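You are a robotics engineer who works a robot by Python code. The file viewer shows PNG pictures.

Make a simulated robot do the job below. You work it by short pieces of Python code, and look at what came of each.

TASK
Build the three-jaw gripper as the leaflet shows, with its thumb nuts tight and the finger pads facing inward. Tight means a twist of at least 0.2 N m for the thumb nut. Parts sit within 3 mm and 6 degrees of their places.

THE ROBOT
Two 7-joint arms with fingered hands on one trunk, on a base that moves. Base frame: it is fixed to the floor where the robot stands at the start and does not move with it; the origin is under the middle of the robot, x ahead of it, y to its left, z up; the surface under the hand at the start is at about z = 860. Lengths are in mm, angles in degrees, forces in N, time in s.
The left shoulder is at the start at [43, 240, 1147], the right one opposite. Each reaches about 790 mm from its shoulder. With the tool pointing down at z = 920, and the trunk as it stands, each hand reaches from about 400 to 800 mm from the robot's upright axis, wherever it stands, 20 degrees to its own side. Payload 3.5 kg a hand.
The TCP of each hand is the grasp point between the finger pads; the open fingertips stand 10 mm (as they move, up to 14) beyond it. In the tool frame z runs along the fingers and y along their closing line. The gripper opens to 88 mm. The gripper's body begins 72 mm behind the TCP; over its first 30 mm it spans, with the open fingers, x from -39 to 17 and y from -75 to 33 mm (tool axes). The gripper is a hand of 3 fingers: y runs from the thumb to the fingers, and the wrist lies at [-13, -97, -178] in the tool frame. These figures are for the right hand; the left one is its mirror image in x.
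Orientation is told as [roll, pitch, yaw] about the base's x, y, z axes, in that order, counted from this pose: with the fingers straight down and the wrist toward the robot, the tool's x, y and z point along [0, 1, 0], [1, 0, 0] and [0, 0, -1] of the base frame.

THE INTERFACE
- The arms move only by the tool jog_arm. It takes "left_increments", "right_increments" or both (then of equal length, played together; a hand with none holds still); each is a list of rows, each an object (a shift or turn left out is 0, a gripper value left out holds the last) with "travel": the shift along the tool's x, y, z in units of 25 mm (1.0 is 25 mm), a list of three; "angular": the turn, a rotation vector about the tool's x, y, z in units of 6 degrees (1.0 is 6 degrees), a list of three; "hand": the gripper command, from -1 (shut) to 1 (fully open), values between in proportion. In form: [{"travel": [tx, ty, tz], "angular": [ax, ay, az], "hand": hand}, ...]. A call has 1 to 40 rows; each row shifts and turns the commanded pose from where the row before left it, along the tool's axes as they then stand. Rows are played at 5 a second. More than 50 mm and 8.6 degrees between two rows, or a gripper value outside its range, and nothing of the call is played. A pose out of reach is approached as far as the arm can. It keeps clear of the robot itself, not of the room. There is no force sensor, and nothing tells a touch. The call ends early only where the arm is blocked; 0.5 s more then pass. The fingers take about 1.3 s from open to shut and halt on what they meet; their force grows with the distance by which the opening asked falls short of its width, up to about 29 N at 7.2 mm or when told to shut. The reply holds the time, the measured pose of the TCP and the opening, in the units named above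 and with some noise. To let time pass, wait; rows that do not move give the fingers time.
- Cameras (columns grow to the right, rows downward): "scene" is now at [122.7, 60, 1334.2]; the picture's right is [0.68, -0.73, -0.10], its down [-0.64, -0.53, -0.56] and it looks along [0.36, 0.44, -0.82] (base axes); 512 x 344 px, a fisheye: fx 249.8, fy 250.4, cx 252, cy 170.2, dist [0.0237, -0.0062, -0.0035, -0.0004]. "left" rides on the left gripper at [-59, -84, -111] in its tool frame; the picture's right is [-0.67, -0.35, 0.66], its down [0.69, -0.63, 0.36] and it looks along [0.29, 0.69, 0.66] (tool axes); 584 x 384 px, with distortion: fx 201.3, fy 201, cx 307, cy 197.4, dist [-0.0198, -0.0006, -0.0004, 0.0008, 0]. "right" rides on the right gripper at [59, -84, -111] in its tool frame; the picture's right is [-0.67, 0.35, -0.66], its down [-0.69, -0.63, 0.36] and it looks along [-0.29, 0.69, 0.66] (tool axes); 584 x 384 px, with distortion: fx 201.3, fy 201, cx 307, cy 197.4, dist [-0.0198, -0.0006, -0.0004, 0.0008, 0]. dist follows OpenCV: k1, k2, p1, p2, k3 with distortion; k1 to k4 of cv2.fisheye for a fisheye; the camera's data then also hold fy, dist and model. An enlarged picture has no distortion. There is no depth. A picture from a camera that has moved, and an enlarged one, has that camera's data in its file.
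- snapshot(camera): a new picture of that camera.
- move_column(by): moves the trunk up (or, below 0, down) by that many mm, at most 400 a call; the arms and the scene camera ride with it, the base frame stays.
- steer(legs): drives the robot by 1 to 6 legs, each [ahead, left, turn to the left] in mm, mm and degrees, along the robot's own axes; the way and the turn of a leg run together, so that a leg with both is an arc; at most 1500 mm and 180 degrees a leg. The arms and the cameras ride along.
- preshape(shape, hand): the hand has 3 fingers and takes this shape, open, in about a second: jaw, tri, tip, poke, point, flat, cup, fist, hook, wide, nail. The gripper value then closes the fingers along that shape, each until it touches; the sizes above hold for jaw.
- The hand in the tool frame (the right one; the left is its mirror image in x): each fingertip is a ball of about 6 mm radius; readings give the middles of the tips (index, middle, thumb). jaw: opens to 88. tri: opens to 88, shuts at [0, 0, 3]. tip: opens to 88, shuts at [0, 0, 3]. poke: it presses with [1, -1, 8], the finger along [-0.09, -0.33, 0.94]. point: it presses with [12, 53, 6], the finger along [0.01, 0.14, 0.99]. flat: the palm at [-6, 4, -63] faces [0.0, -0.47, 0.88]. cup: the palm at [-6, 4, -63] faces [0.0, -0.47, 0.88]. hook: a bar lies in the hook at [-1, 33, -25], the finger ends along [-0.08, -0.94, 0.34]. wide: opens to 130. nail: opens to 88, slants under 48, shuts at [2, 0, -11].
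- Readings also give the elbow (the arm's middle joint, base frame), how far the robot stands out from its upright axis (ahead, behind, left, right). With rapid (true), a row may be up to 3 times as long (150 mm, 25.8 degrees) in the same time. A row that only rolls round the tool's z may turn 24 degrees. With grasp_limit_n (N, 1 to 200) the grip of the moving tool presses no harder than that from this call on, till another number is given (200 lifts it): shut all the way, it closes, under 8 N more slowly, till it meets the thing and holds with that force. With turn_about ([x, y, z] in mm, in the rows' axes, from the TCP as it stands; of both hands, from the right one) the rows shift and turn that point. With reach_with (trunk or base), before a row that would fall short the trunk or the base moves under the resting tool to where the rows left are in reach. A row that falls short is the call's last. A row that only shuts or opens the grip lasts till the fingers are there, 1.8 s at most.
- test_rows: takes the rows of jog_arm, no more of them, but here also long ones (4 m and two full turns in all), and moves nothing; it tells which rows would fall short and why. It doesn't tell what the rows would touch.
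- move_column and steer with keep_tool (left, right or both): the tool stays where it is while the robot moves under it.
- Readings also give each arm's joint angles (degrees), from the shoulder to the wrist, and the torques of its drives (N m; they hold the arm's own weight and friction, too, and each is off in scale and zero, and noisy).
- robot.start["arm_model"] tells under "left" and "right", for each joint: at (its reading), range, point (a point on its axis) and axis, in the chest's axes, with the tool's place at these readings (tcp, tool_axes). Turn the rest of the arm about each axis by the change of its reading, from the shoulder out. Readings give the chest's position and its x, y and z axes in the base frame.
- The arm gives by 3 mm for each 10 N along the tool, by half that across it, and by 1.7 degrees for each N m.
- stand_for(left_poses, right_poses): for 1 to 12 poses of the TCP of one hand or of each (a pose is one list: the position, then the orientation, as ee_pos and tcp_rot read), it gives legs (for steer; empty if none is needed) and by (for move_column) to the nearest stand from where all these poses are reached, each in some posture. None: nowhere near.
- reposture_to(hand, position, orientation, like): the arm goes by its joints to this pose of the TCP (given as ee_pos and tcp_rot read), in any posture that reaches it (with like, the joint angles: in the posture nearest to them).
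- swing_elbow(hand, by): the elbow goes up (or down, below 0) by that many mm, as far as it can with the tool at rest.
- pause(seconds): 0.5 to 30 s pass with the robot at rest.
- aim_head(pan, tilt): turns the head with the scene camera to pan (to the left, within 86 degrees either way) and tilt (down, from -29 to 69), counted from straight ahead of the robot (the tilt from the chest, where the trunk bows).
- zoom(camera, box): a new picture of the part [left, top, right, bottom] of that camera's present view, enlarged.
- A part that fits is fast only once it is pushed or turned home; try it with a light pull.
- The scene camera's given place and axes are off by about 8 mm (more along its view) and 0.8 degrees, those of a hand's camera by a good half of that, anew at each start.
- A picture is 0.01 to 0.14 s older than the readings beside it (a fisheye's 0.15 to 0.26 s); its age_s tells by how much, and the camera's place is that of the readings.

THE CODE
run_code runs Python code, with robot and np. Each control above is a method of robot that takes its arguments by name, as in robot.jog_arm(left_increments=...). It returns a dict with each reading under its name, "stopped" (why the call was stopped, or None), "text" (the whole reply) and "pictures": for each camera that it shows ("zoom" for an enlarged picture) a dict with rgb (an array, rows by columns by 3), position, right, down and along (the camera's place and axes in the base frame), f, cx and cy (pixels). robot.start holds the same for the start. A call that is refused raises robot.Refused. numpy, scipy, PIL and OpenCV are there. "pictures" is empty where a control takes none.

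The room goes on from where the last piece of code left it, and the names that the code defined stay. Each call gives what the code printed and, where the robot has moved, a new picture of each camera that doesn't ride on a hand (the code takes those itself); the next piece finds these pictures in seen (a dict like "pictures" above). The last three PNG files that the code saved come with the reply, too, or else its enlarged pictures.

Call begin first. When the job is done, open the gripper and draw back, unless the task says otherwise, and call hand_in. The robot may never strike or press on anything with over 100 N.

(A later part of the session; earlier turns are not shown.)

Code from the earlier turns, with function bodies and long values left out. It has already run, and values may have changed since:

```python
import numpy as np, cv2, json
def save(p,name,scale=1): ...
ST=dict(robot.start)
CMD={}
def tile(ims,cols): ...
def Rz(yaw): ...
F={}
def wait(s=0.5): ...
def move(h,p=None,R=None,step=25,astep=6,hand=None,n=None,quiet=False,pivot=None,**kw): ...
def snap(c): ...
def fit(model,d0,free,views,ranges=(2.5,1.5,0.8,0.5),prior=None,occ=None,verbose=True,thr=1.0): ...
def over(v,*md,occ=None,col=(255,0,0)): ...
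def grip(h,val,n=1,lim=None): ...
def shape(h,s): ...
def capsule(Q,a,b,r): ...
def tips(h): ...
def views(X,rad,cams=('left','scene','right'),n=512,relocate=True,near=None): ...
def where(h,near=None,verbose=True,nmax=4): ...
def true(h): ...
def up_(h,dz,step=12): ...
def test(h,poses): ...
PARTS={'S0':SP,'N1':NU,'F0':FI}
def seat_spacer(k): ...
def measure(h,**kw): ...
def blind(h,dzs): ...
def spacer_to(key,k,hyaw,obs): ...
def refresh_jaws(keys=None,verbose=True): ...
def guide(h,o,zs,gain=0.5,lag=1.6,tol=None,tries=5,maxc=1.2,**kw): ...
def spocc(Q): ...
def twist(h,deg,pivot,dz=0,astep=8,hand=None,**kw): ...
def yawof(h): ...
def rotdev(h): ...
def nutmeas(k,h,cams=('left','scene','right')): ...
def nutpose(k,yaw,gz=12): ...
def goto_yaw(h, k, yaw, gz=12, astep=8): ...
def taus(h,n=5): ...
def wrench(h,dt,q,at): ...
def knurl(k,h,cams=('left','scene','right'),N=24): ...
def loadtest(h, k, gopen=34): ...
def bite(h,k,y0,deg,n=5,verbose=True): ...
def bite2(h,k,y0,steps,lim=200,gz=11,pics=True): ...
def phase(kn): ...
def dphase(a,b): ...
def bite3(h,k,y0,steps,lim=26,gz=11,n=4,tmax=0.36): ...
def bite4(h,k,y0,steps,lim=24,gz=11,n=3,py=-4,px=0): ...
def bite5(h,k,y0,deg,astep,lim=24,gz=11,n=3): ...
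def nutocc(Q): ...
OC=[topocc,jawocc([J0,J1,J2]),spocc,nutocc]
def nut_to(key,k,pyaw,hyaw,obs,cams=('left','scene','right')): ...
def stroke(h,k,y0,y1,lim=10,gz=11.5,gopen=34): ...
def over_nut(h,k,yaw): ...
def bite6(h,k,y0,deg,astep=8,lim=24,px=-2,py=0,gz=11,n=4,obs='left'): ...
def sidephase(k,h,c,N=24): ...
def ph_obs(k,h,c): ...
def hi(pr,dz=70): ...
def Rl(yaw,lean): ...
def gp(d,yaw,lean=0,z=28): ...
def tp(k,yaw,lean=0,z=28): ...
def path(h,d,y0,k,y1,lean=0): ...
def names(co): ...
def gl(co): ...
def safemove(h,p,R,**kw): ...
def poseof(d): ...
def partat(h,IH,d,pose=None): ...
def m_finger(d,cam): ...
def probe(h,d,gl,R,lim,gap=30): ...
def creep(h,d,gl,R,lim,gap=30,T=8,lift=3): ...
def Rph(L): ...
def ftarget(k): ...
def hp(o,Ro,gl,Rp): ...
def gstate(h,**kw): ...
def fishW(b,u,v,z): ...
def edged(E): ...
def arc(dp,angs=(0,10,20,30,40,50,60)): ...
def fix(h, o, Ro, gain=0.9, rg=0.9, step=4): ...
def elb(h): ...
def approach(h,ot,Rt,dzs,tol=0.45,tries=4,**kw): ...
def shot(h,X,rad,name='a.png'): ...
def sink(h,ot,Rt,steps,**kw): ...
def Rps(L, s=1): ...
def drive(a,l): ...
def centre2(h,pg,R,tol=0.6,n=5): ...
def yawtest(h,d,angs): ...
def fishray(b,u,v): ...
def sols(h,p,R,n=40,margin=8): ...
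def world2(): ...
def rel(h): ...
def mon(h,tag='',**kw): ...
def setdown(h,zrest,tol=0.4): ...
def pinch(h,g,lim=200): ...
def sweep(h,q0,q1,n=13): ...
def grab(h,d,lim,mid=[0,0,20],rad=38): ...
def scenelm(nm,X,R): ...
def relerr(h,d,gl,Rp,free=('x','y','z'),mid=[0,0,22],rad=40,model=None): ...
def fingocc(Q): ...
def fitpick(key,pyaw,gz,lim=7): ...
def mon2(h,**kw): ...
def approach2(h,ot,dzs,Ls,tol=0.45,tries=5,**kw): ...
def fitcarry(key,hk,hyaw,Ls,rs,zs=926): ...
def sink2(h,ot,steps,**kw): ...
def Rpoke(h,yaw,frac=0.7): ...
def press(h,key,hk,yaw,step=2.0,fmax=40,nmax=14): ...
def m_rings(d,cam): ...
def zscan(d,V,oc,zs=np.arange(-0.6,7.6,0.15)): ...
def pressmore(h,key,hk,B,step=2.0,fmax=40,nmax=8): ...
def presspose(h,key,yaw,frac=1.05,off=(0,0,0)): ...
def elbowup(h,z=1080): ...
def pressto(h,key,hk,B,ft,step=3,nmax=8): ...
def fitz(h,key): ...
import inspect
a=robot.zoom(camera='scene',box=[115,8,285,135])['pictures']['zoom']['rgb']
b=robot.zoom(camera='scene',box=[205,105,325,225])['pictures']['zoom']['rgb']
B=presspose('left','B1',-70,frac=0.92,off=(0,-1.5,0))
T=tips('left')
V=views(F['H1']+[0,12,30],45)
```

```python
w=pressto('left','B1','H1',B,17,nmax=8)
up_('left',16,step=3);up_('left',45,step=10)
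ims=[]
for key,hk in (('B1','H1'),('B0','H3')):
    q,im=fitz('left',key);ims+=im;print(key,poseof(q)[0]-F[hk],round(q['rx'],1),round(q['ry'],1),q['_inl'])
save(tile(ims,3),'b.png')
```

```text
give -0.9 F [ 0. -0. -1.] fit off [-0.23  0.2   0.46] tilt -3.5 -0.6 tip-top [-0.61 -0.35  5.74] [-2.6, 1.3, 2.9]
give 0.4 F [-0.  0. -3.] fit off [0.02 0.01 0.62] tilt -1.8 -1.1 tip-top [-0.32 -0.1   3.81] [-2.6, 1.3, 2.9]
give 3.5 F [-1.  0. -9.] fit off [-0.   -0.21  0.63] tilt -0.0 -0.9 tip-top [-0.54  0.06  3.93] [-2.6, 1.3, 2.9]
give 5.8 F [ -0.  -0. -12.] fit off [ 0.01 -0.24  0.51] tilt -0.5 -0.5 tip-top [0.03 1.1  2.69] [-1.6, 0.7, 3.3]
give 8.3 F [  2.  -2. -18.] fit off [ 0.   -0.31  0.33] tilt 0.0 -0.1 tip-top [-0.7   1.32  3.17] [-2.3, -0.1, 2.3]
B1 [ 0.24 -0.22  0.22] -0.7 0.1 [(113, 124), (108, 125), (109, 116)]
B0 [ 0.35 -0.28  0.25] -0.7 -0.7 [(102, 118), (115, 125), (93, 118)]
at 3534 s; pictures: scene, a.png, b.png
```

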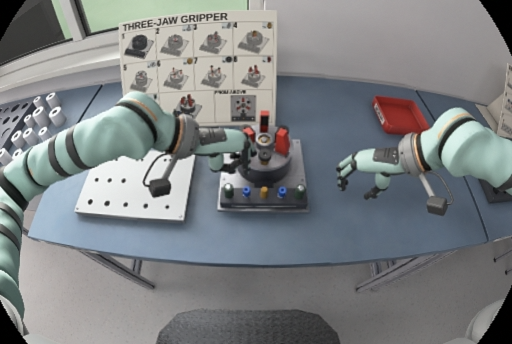

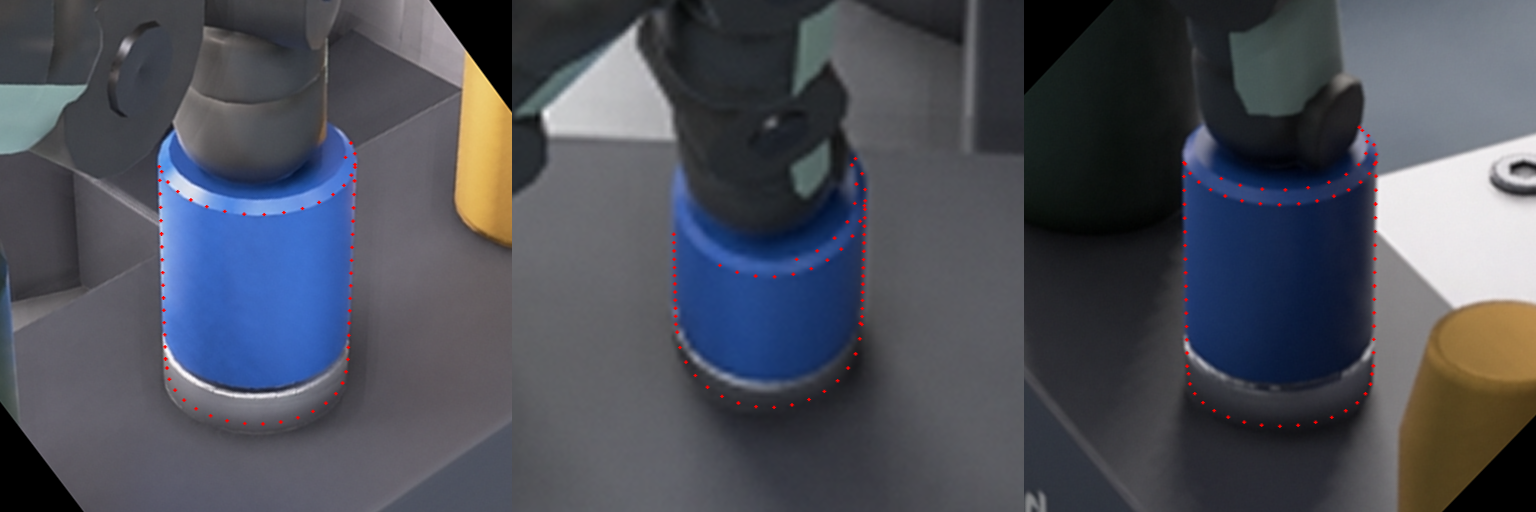

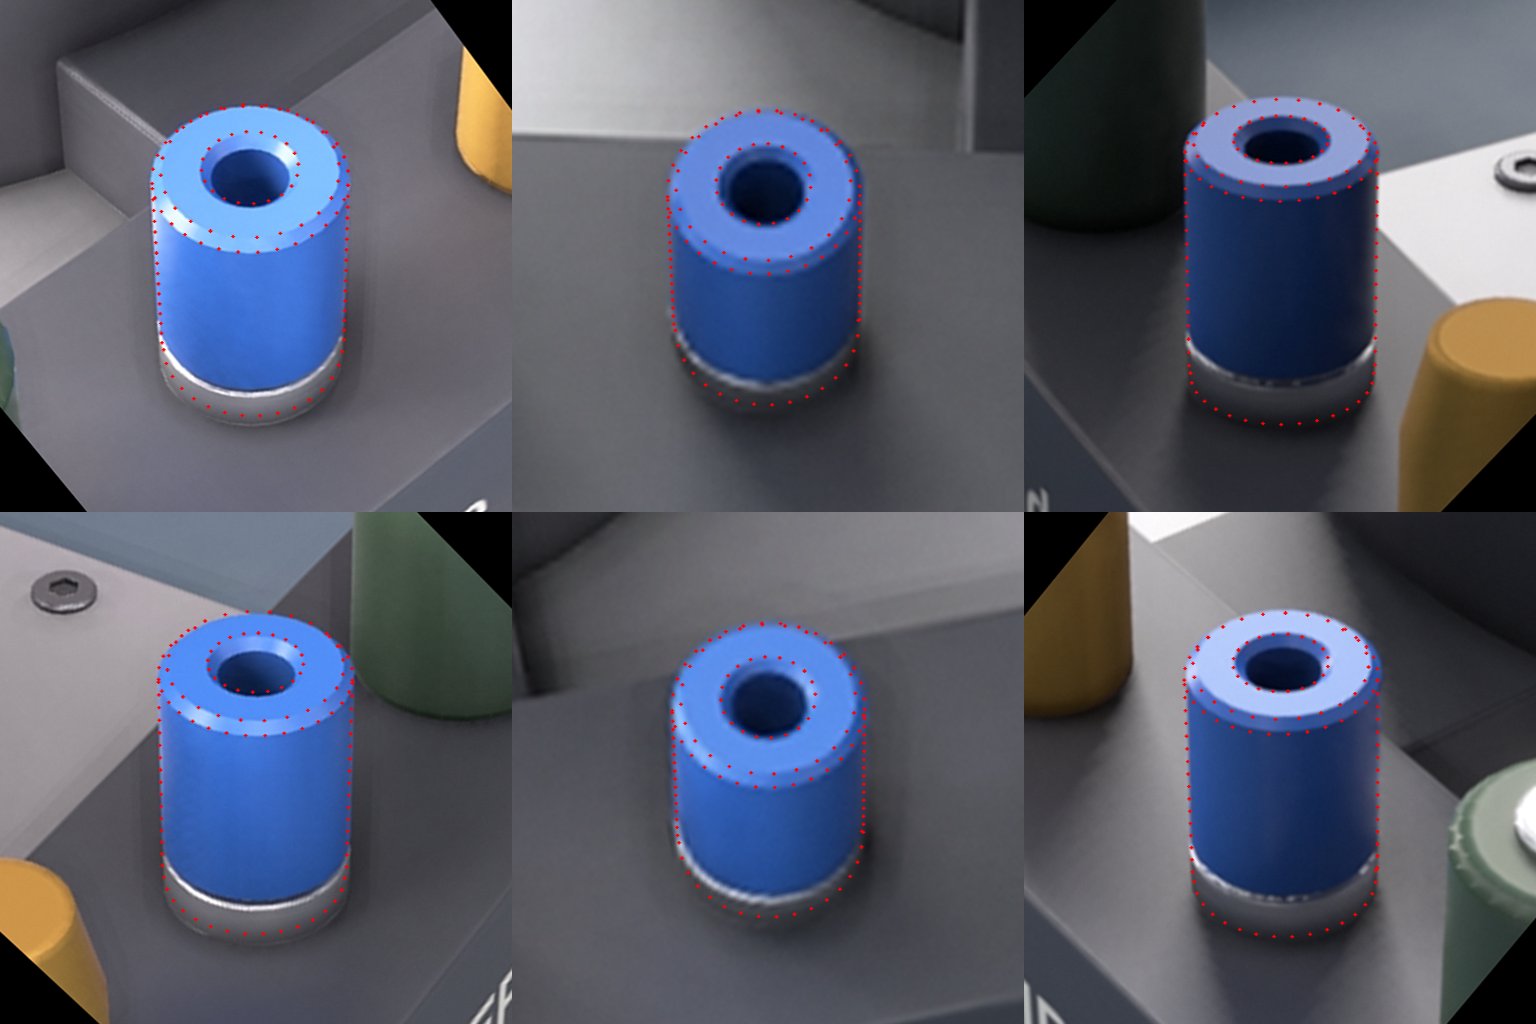

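```python
for k in ('FJ0','FJ1','FJ2'): print(k,{a:(round(float(b),1) if np.isscalar(b) else b) for a,b in PARTS[k].items()})
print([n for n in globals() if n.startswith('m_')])
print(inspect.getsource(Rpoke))
print(CMD['left'][0],CMD['right'][0])
ims=[]
for k in ('FJ0','FJ1','FJ2'):
    o,R=poseof(PARTS[k]);V=views(o+[0,0,22],42);ims+=[v['rgb'] for v in V]
save(tile(ims,3),'a.png')
```

```text
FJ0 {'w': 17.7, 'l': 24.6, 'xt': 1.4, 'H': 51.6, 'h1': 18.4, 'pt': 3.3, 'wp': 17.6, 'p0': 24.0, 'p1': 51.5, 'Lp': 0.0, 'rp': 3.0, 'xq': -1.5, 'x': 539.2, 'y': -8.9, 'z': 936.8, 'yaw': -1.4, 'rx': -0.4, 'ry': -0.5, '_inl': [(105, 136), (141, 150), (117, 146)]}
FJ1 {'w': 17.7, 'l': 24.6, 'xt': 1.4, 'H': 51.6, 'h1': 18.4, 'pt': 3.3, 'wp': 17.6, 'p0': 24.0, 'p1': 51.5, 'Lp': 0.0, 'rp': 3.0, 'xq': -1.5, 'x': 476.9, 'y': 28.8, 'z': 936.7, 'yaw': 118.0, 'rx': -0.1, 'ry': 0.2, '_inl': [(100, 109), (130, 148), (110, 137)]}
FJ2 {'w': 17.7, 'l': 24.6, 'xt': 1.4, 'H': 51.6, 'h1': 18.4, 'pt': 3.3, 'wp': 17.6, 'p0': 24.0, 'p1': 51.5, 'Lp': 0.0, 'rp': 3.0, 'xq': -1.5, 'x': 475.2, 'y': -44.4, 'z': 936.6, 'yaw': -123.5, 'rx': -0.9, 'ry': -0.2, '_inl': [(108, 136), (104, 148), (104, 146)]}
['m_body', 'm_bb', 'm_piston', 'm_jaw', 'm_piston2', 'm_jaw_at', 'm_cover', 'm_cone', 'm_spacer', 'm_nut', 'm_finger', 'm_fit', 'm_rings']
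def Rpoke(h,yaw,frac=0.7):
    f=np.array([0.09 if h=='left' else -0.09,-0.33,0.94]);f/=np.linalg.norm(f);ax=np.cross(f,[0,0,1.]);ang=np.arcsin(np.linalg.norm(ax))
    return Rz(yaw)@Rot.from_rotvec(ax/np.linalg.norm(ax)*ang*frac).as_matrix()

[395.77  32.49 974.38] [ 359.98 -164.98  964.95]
at 3534 s; pictures: a.png
```

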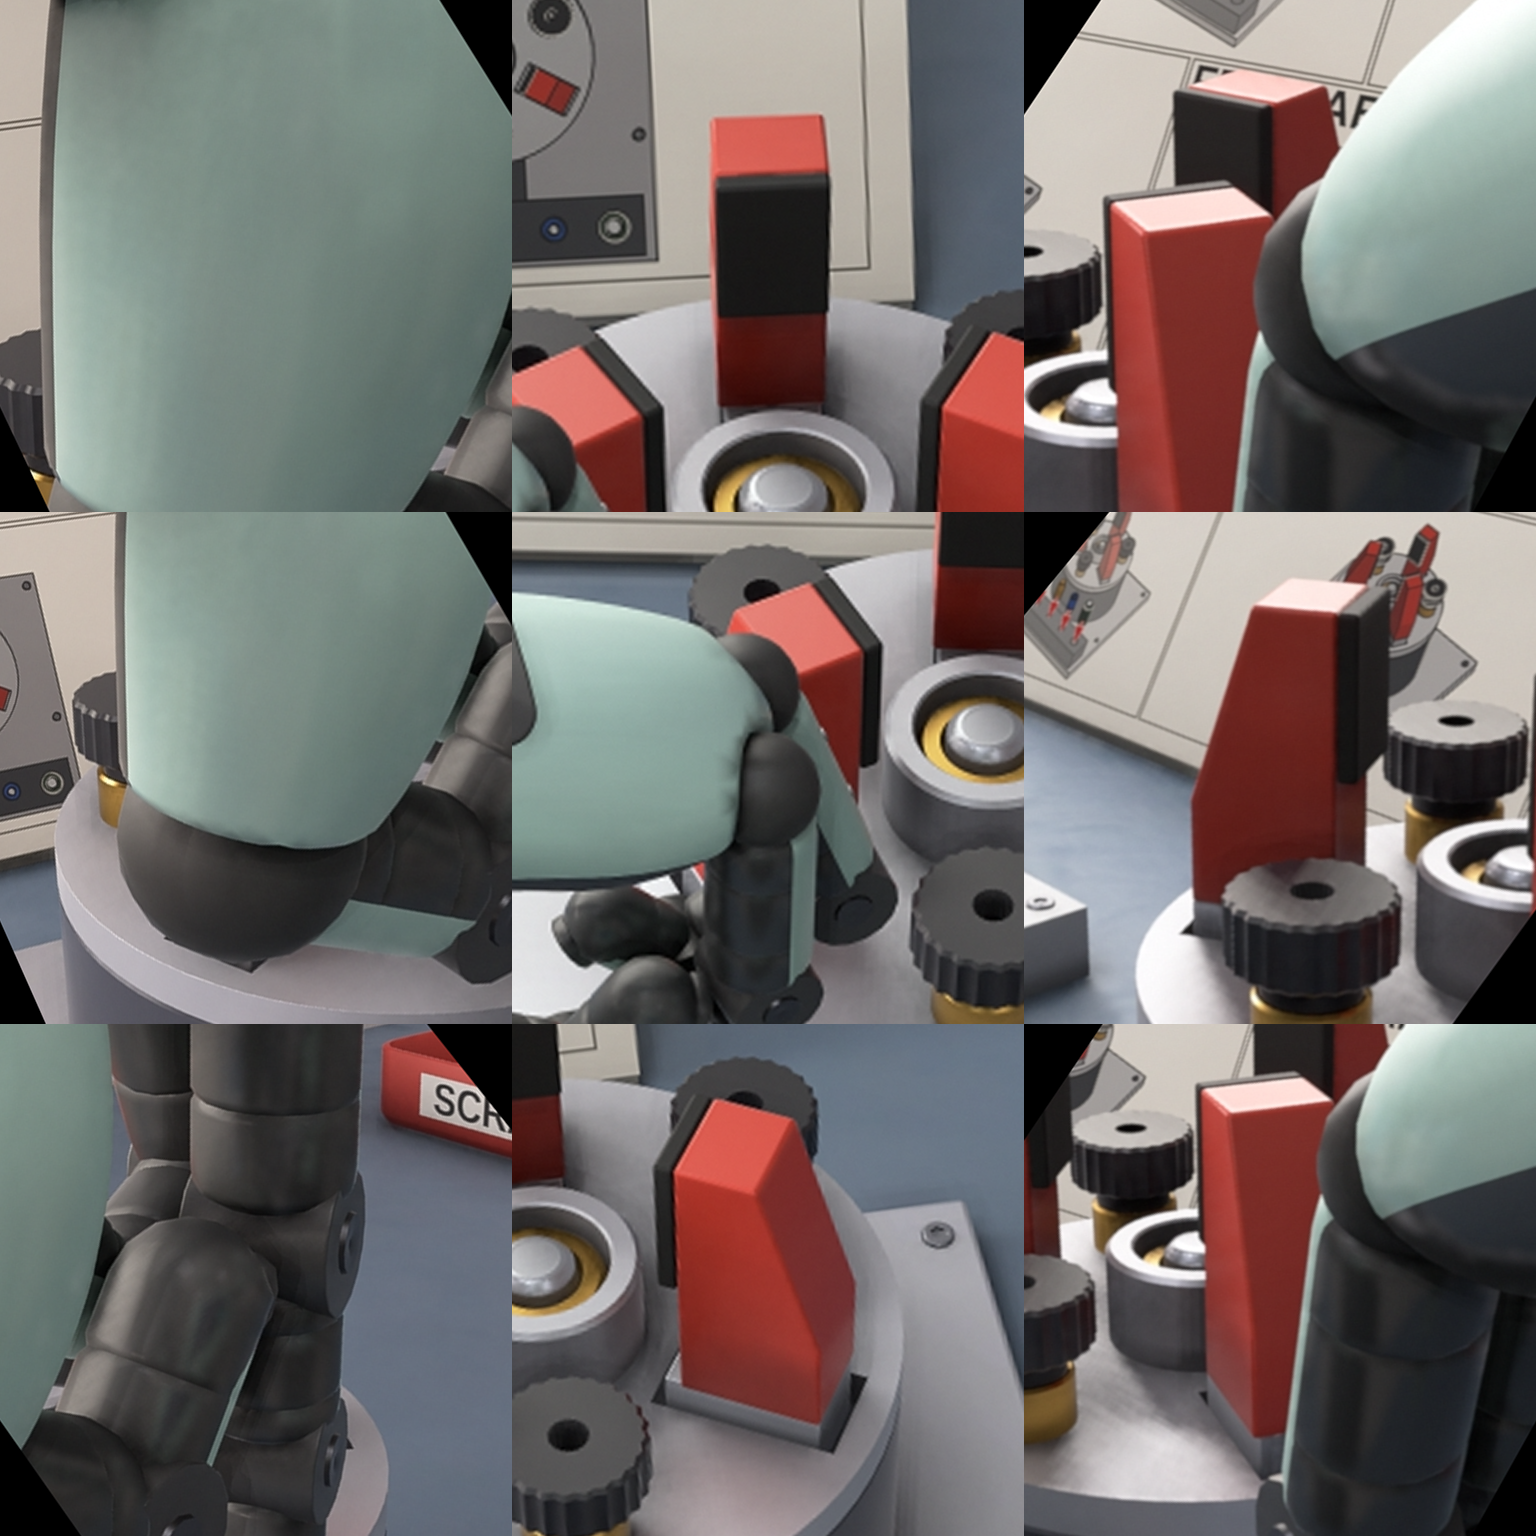

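```python
def pokeF(key,yaw,ft=12,h='left'):
    o,Ro=poseof(PARTS[key]);top=o+Ro@np.array([-4.5,0,PARTS[key]['H']]);R=Rpoke(h,yaw,0.92);aimp=top+[0,0,8.0]+R@np.array([0,-1.5,0])
    p0=CMD[h][0];tgt=aimp-R@np.array(ST[h+'_fingertips'][0])
    if p0[2]<1030: up_(h,1035-p0[2],step=12)
    safemove(h,[tgt[0],tgt[1],1030],R,quiet=True);elbowup(h,1150);safemove(h,tgt+[0,0,10],R,quiet=True,step=8);T_=[]
    for i in range(5):
        p,Rr=where(h,top,False);T_.append(ST[h+'_fingertips'][0]);e=p+Rr@np.mean(T_,0)-aimp
        if np.linalg.norm(e)<0.8: break
        move(h,CMD[h][0]-e*[.7,.7,1],step=4,quiet=True)
    print('e',e,'elb',elb(h));return top
top=pokeF('FJ1',-70)
V=views(top+[0,0,-10],55);save(tile([over(v,(m_finger,PARTS['FJ1'])) for v in V],3),'a.png');print(np.round(tips('left'),1),top)
```

```text
swing None (array([ 315.,  428., 1140.]), 280)
e [ 0.02 -0.15  0.69] elb (array([ 310.,  427., 1125.]), 265)
[[ 478.7   26.2  996.6]
 [ 485.8   45.2 1034. ]
 [ 473.5   39.8 1030.4]] [479.22  24.98 988.33]
at 3541 s; pictures: scene, a.png
```

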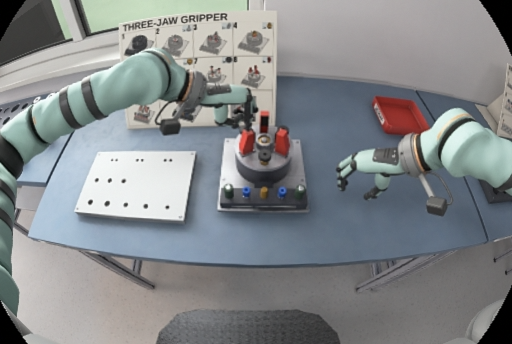

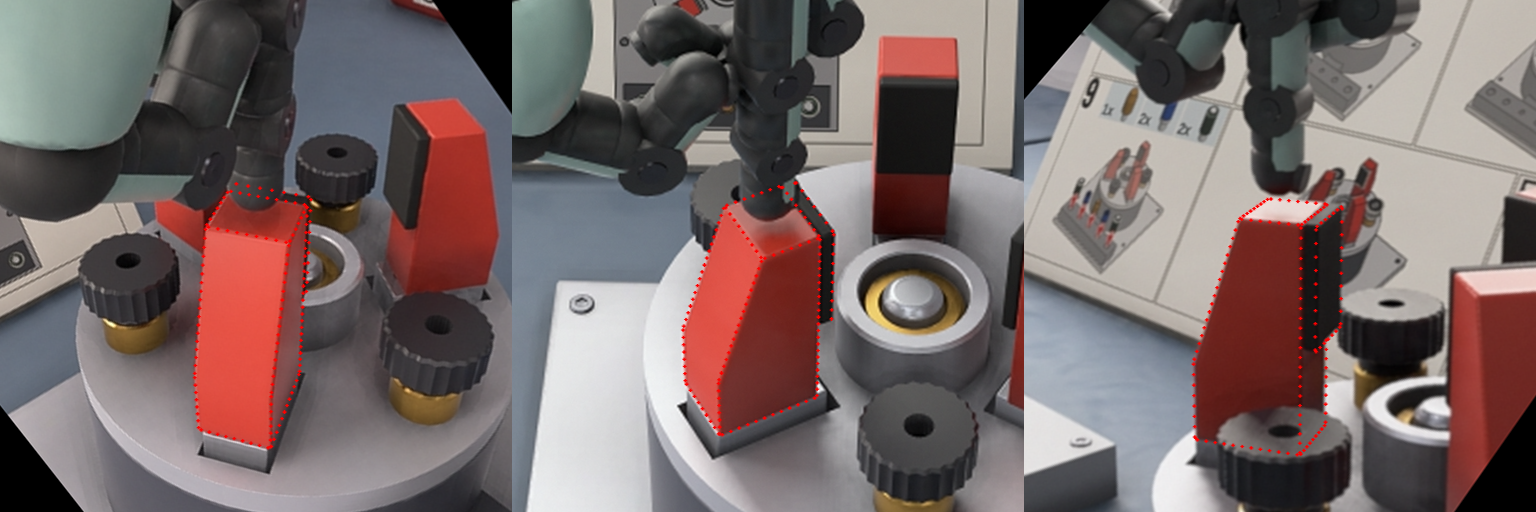

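```python
def fitF(key,top,h='left'):
    V=views(top+[0,0,-22],42,near=top);t=tips(h)[0];oc=[lambda Q:capsule(Q,t,t+[0,0,60],7.5)]+OC
    VV=[v for v,c in zip(V,('left','scene','right')) if 'position' in v and snap(c).get('loc')]
    q=fit(m_finger,dict(PARTS[key]),['x','y','z','yaw','rx','ry'],VV,ranges=(1.2,.7,.45),occ=oc,verbose=False,prior={'x':.5,'y':.5,'z':.5,'yaw':2,'rx':1.5,'ry':1.5})
    return q,[over(v,(m_finger,q),occ=oc) for v in V]
def pressF(key,top,ft=11,h='left'):
    B=taus(h,4)[0];d0=PARTS[key]
    for i in range(6):
        move(h,CMD[h][0]+[0,0,-2.5],step=1.0,quiet=True);t=taus(h,2);w=wrench(h,t[0]-B,t[1],top);q,ims=fitF(key,top)
        p,Rr=true(h);tp_=p+Rr@np.array(ST[h+'_fingertips'][0])
        print('F',np.round(w[:3],0),'d',[round(q[k]-d0[k],1) for k in ('x','y','z','yaw','rx','ry')],'tip-top',tp_-top)
        if -w[2]>ft or np.linalg.norm((tp_-top)[:2])>4 or max(abs(q['rx']),abs(q['ry']))>3: break
    up_(h,14,step=2.5);up_(h,25,step=8);q,im2=fitF(key,top);print('after',{k:round(q[k],1) for k in ('x','y','z','yaw','rx','ry')});return ims+im2
save(tile(pressF('FJ1',top),3),'a.png')
```

```text
F [ 0. -0. -0.] d [0.2, -0.3, 0.2, -0.1, -0.3, -0.0] tip-top [0.17 0.41 6.31]
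F [-0.  1. -2.] d [0.2, -0.1, 0.4, -0.1, -0.1, -0.2] tip-top [ 0.28 -0.2   4.68]
F [-1.  2. -6.] d [-0.3, -0.3, 0.4, 0.2, 0.0, -0.3] tip-top [-0.34 -0.22  4.33]
F [ -1.   1. -11.] d [-0.2, -0.3, 0.2, -0.3, -0.2, 0.1] tip-top [-0.27  0.11  4.1 ]
after {'x': 477.0, 'y': 28.7, 'z': 937.0, 'yaw': 118.2, 'rx': -0.4, 'ry': 0.0}
at 3553 s; pictures: scene, a.png
```

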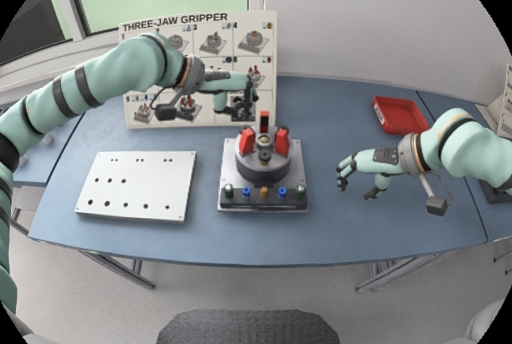

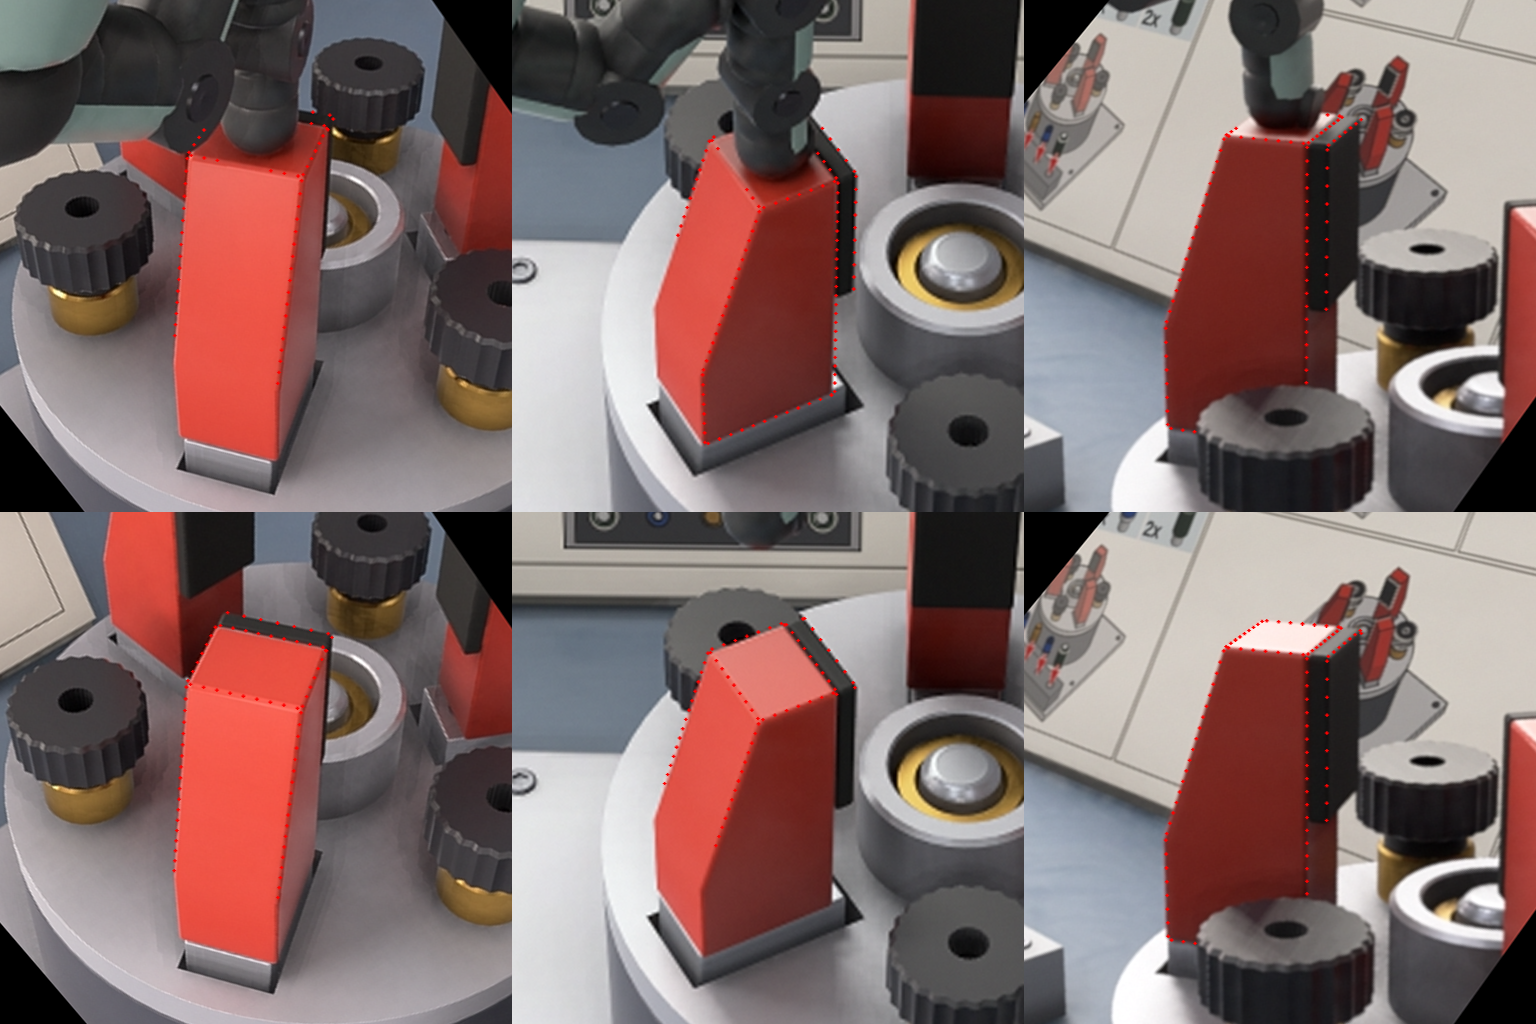

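```python
top=pokeF('FJ2',-70)
V=views(top+[0,20,0],70);save(tile([over(v,(m_finger,PARTS['FJ2'])) for v in V],3),'a.png');print(np.round(tips('left'),1),top)
```

```text
e [-0.39  1.48  0.24] elb (array([ 340.,  373., 1126.]), 266)
[[ 477.4  -38.3  996.2]
 [ 484.2  -20.1 1033.2]
 [ 471.9  -25.6 1029.6]] [477.58 -39.87 988.12]
at 3562 s; pictures: scene, a.png
```

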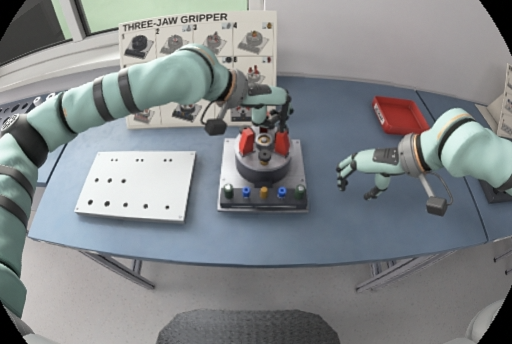

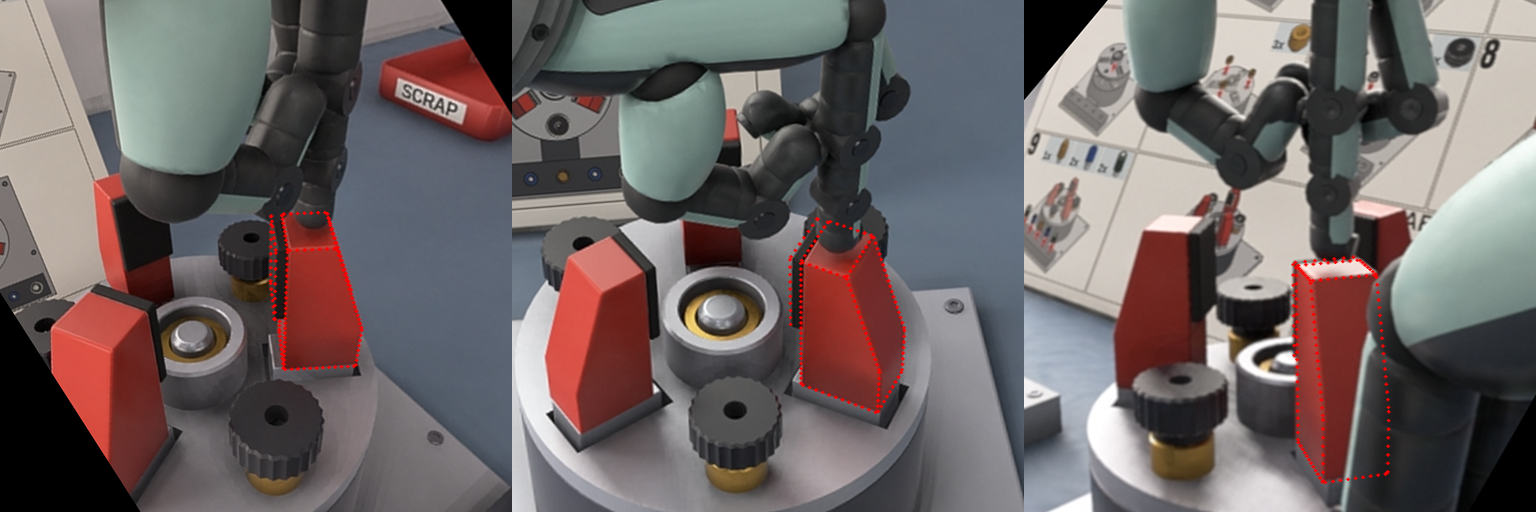

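```python
save(tile(pressF('FJ2',top),3),'a.png')
top=pokeF('FJ0',-80)
V=views(top+[0,20,0],70);save(tile([over(v,(m_finger,PARTS['FJ0'])) for v in V],3),'b.png');print(np.round(tips('left'),1),top)
```

```text
F [-0. -0. -0.] d [0.1, 0.0, 0.2, 1.4, 0.6, -0.0] tip-top [-1.43 -0.94  4.84]
F [ 0.  0. -4.] d [1.1, 0.3, 0.7, 1.4, 0.6, -1.3] tip-top [-1.98  0.8   5.53]
F [ 0. -1. -9.] d [0.2, 0.3, 0.5, 1.6, 0.5, 0.0] tip-top [-1.49 -0.03  3.38]
F [  0.  -0. -12.] d [0.6, 0.1, 0.5, 0.8, 0.5, -0.7] tip-top [-1.44  0.52  4.57]
after {'x': 475.5, 'y': -43.7, 'z': 937.1, 'yaw': -121.7, 'rx': 0.2, 'ry': -0.3}
e [ 1.81  1.84 -0.5 ] elb (array([ 345.,  357., 1107.]), 246)
[[ 534.1   -7.7  996.4]
 [ 544.8    8.6 1033.5]
 [ 531.5    4.3 1029.8]] [534.23  -8.38 988.33]
at 3583 s; pictures: scene, a.png, b.png
```

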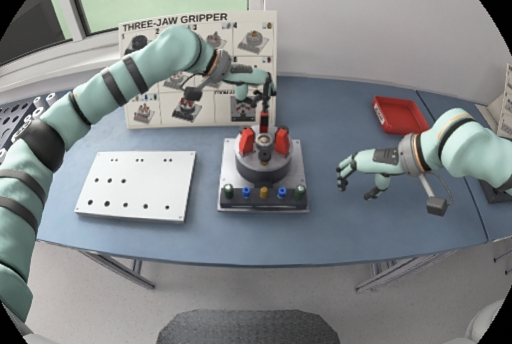

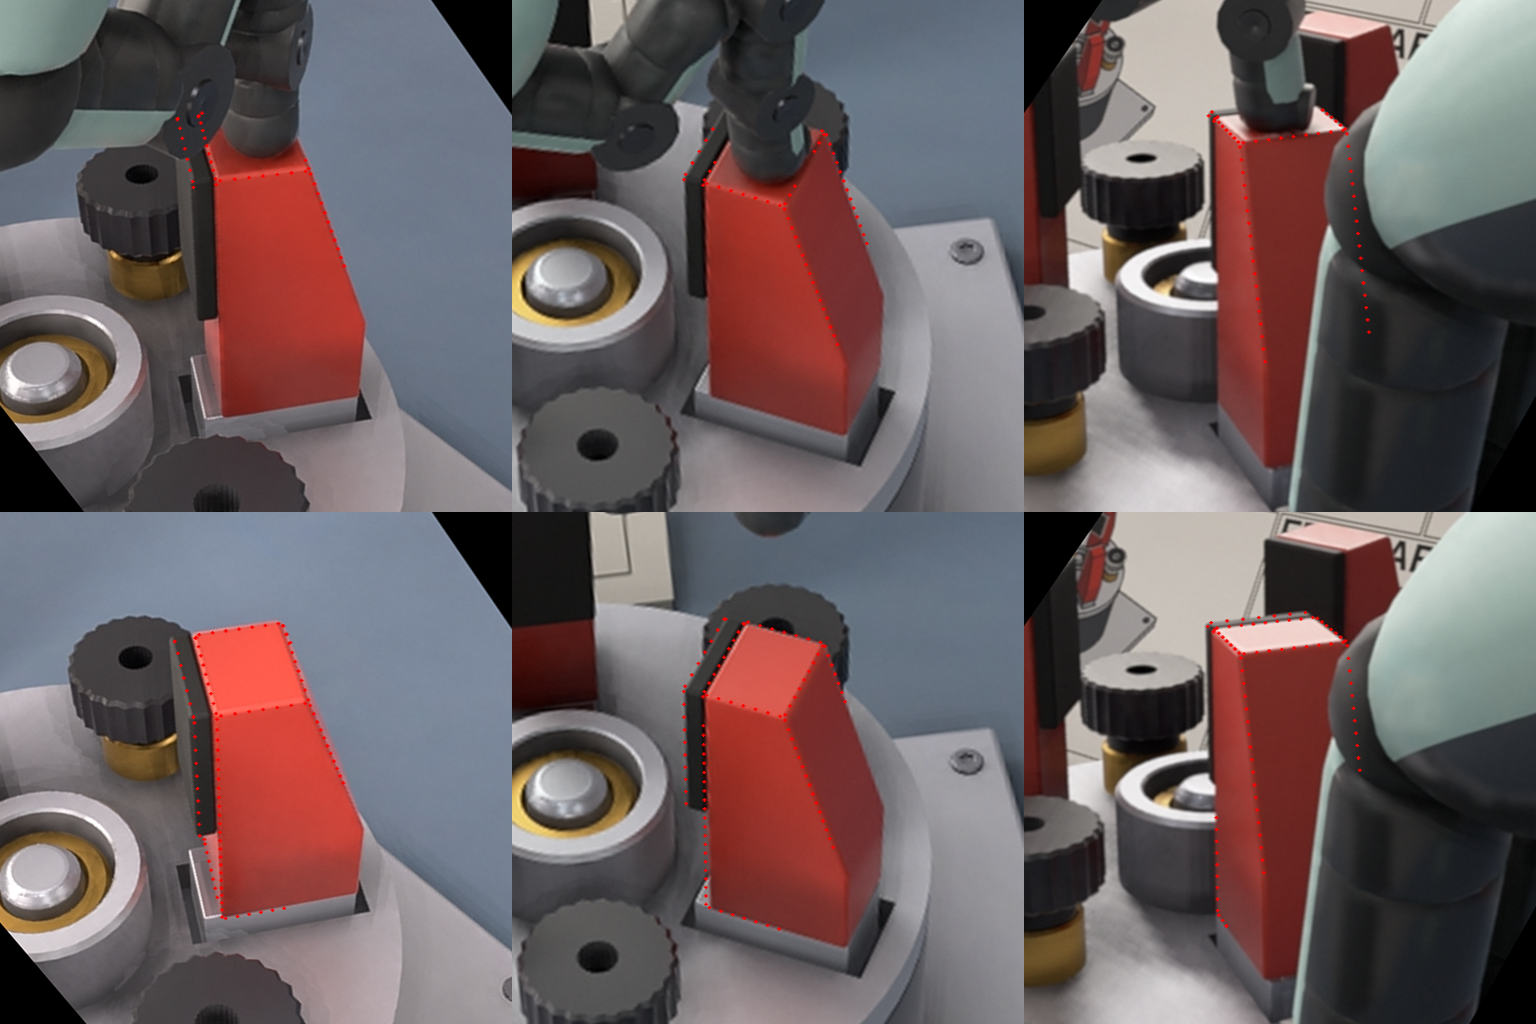

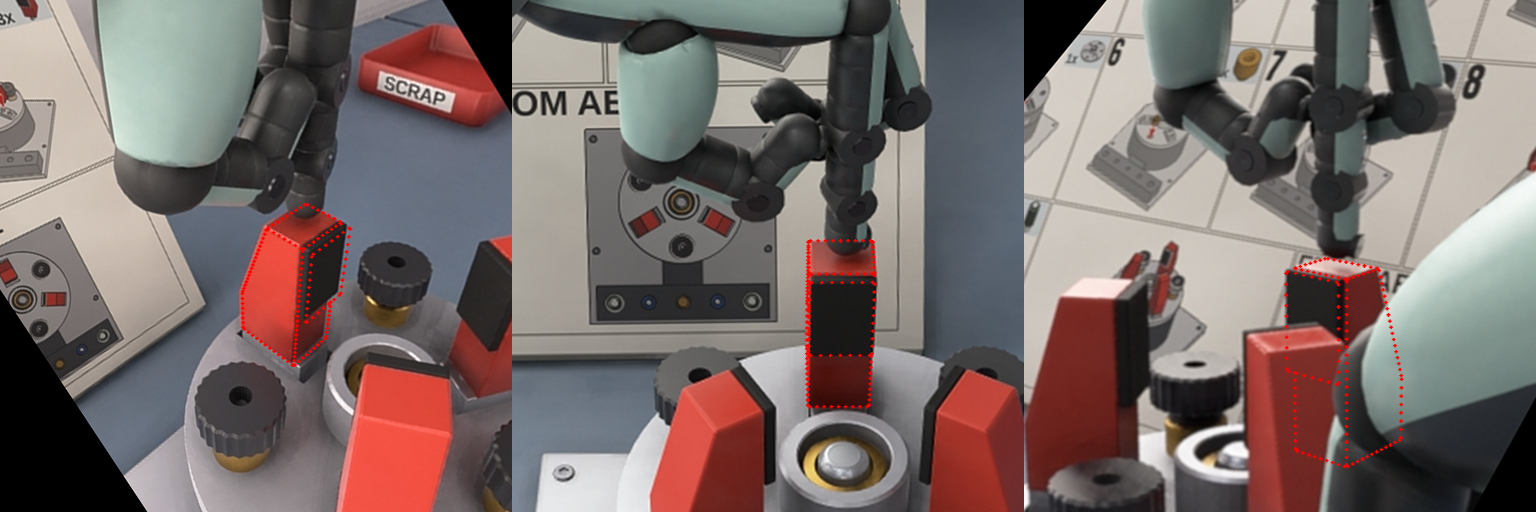

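```python
move('left',CMD['left'][0]+[0,0.8,0],step=2,quiet=True)
save(tile(pressF('FJ0',top),3),'a.png')
up_('left',25,step=10)
print(CMD['left'][0],elb('left'))
print(test('left',[(np.array([430,200,1050.]),Rz(-60))]))
```

```text
F [-0. -0. -1.] d [-0.7, 0.1, 0.7, 0.2, 0.4, -0.4] tip-top [0.16 1.41 4.52]
F [ 0. -1. -5.] d [-0.7, -0.0, 1.0, 0.2, 0.4, -0.4] tip-top [-0.2   0.34  5.3 ]
F [ -1.   0. -13.] d [-0.3, -0.1, 0.7, 0.1, 0.3, -0.6] tip-top [0.46 0.5  5.65]
after {'x': 538.8, 'y': -9.4, 'z': 937.4, 'yaw': -1.7, 'rx': -0.2, 'ry': -0.7}
[ 534.85   -7.24 1054.26] (array([ 349.,  356., 1138.]), 278)
every row is in reach
left fingertips at the last pose, as now bent (base frame): [[196.0, 565.0, 1047.0], [199.0, 575.0, 1089.0], [193.0, 564.0, 1084.0]]
at 3595 s; pictures: scene, a.png
```

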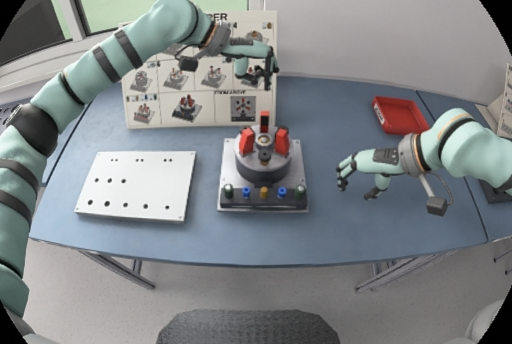

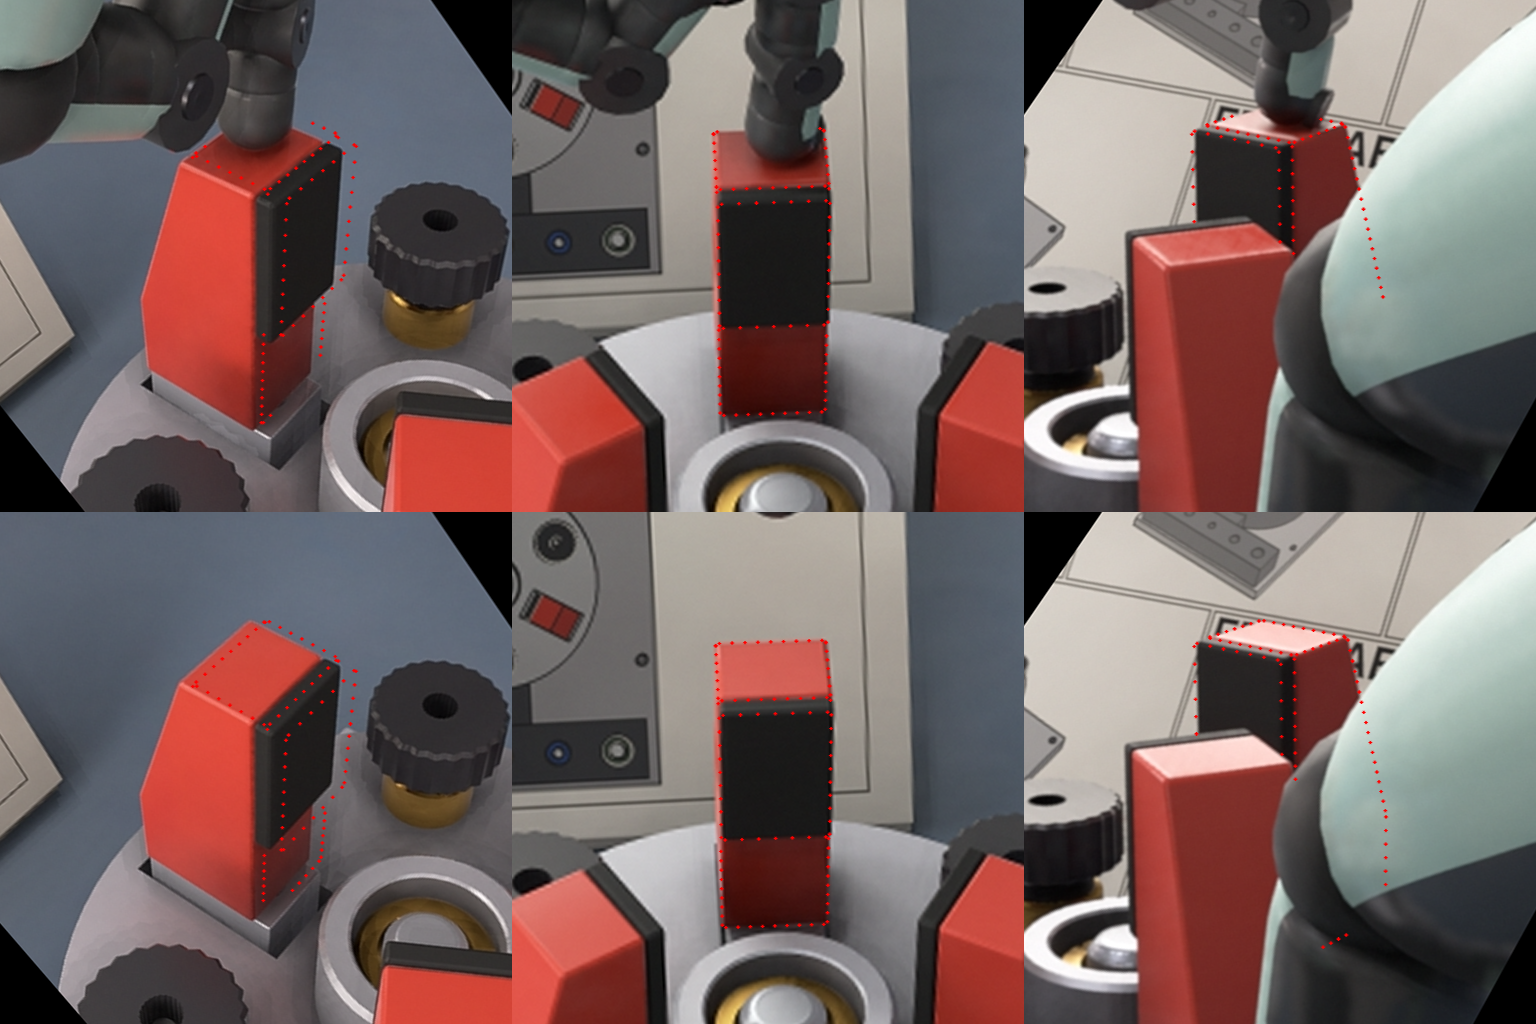

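```python
safemove('left',[430,200,1050],Rz(-60),quiet=True)
shape('left','jaw');wait();grip('left',1);wait()
up_('right',70,step=12)
safemove('right',[400,-200,1040],Rz(58),quiet=True)
print(CMD['left'][0],CMD['right'][0],elb('left'),elb('right'),ST['left_finger_gap'],ST['right_finger_gap'])
X=np.array([470,-8,925.])
V=views(X,125,n=640);save(tile([v['rgb'] for v in V],3),'a.png')
z=robot.zoom(camera='scene',box=[115,8,285,135])['pictures']['zoom']['rgb']
z2=robot.zoom(camera='scene',box=[222,85,266,129])['pictures']['zoom']['rgb']
z3=robot.zoom(camera='scene',box=[165,85,210,130])['pictures']['zoom']['rgb']
save(tile([z,z2,z3],3),'b.png')
print(robot.start['pictures'].keys());save(robot.start['pictures']['scene'],'c.png',2)
```

```text
[ 430.    200.01 1050.04] [ 400.02 -199.97 1039.96] (array([ 215.,  519., 1209.]), 354) (array([ 155., -494., 1190.]), 345) 87.5 33.6
dict_keys(['scene', 'right', 'left'])
at 3603 s; pictures: scene, a.png, b.png, c.png
```

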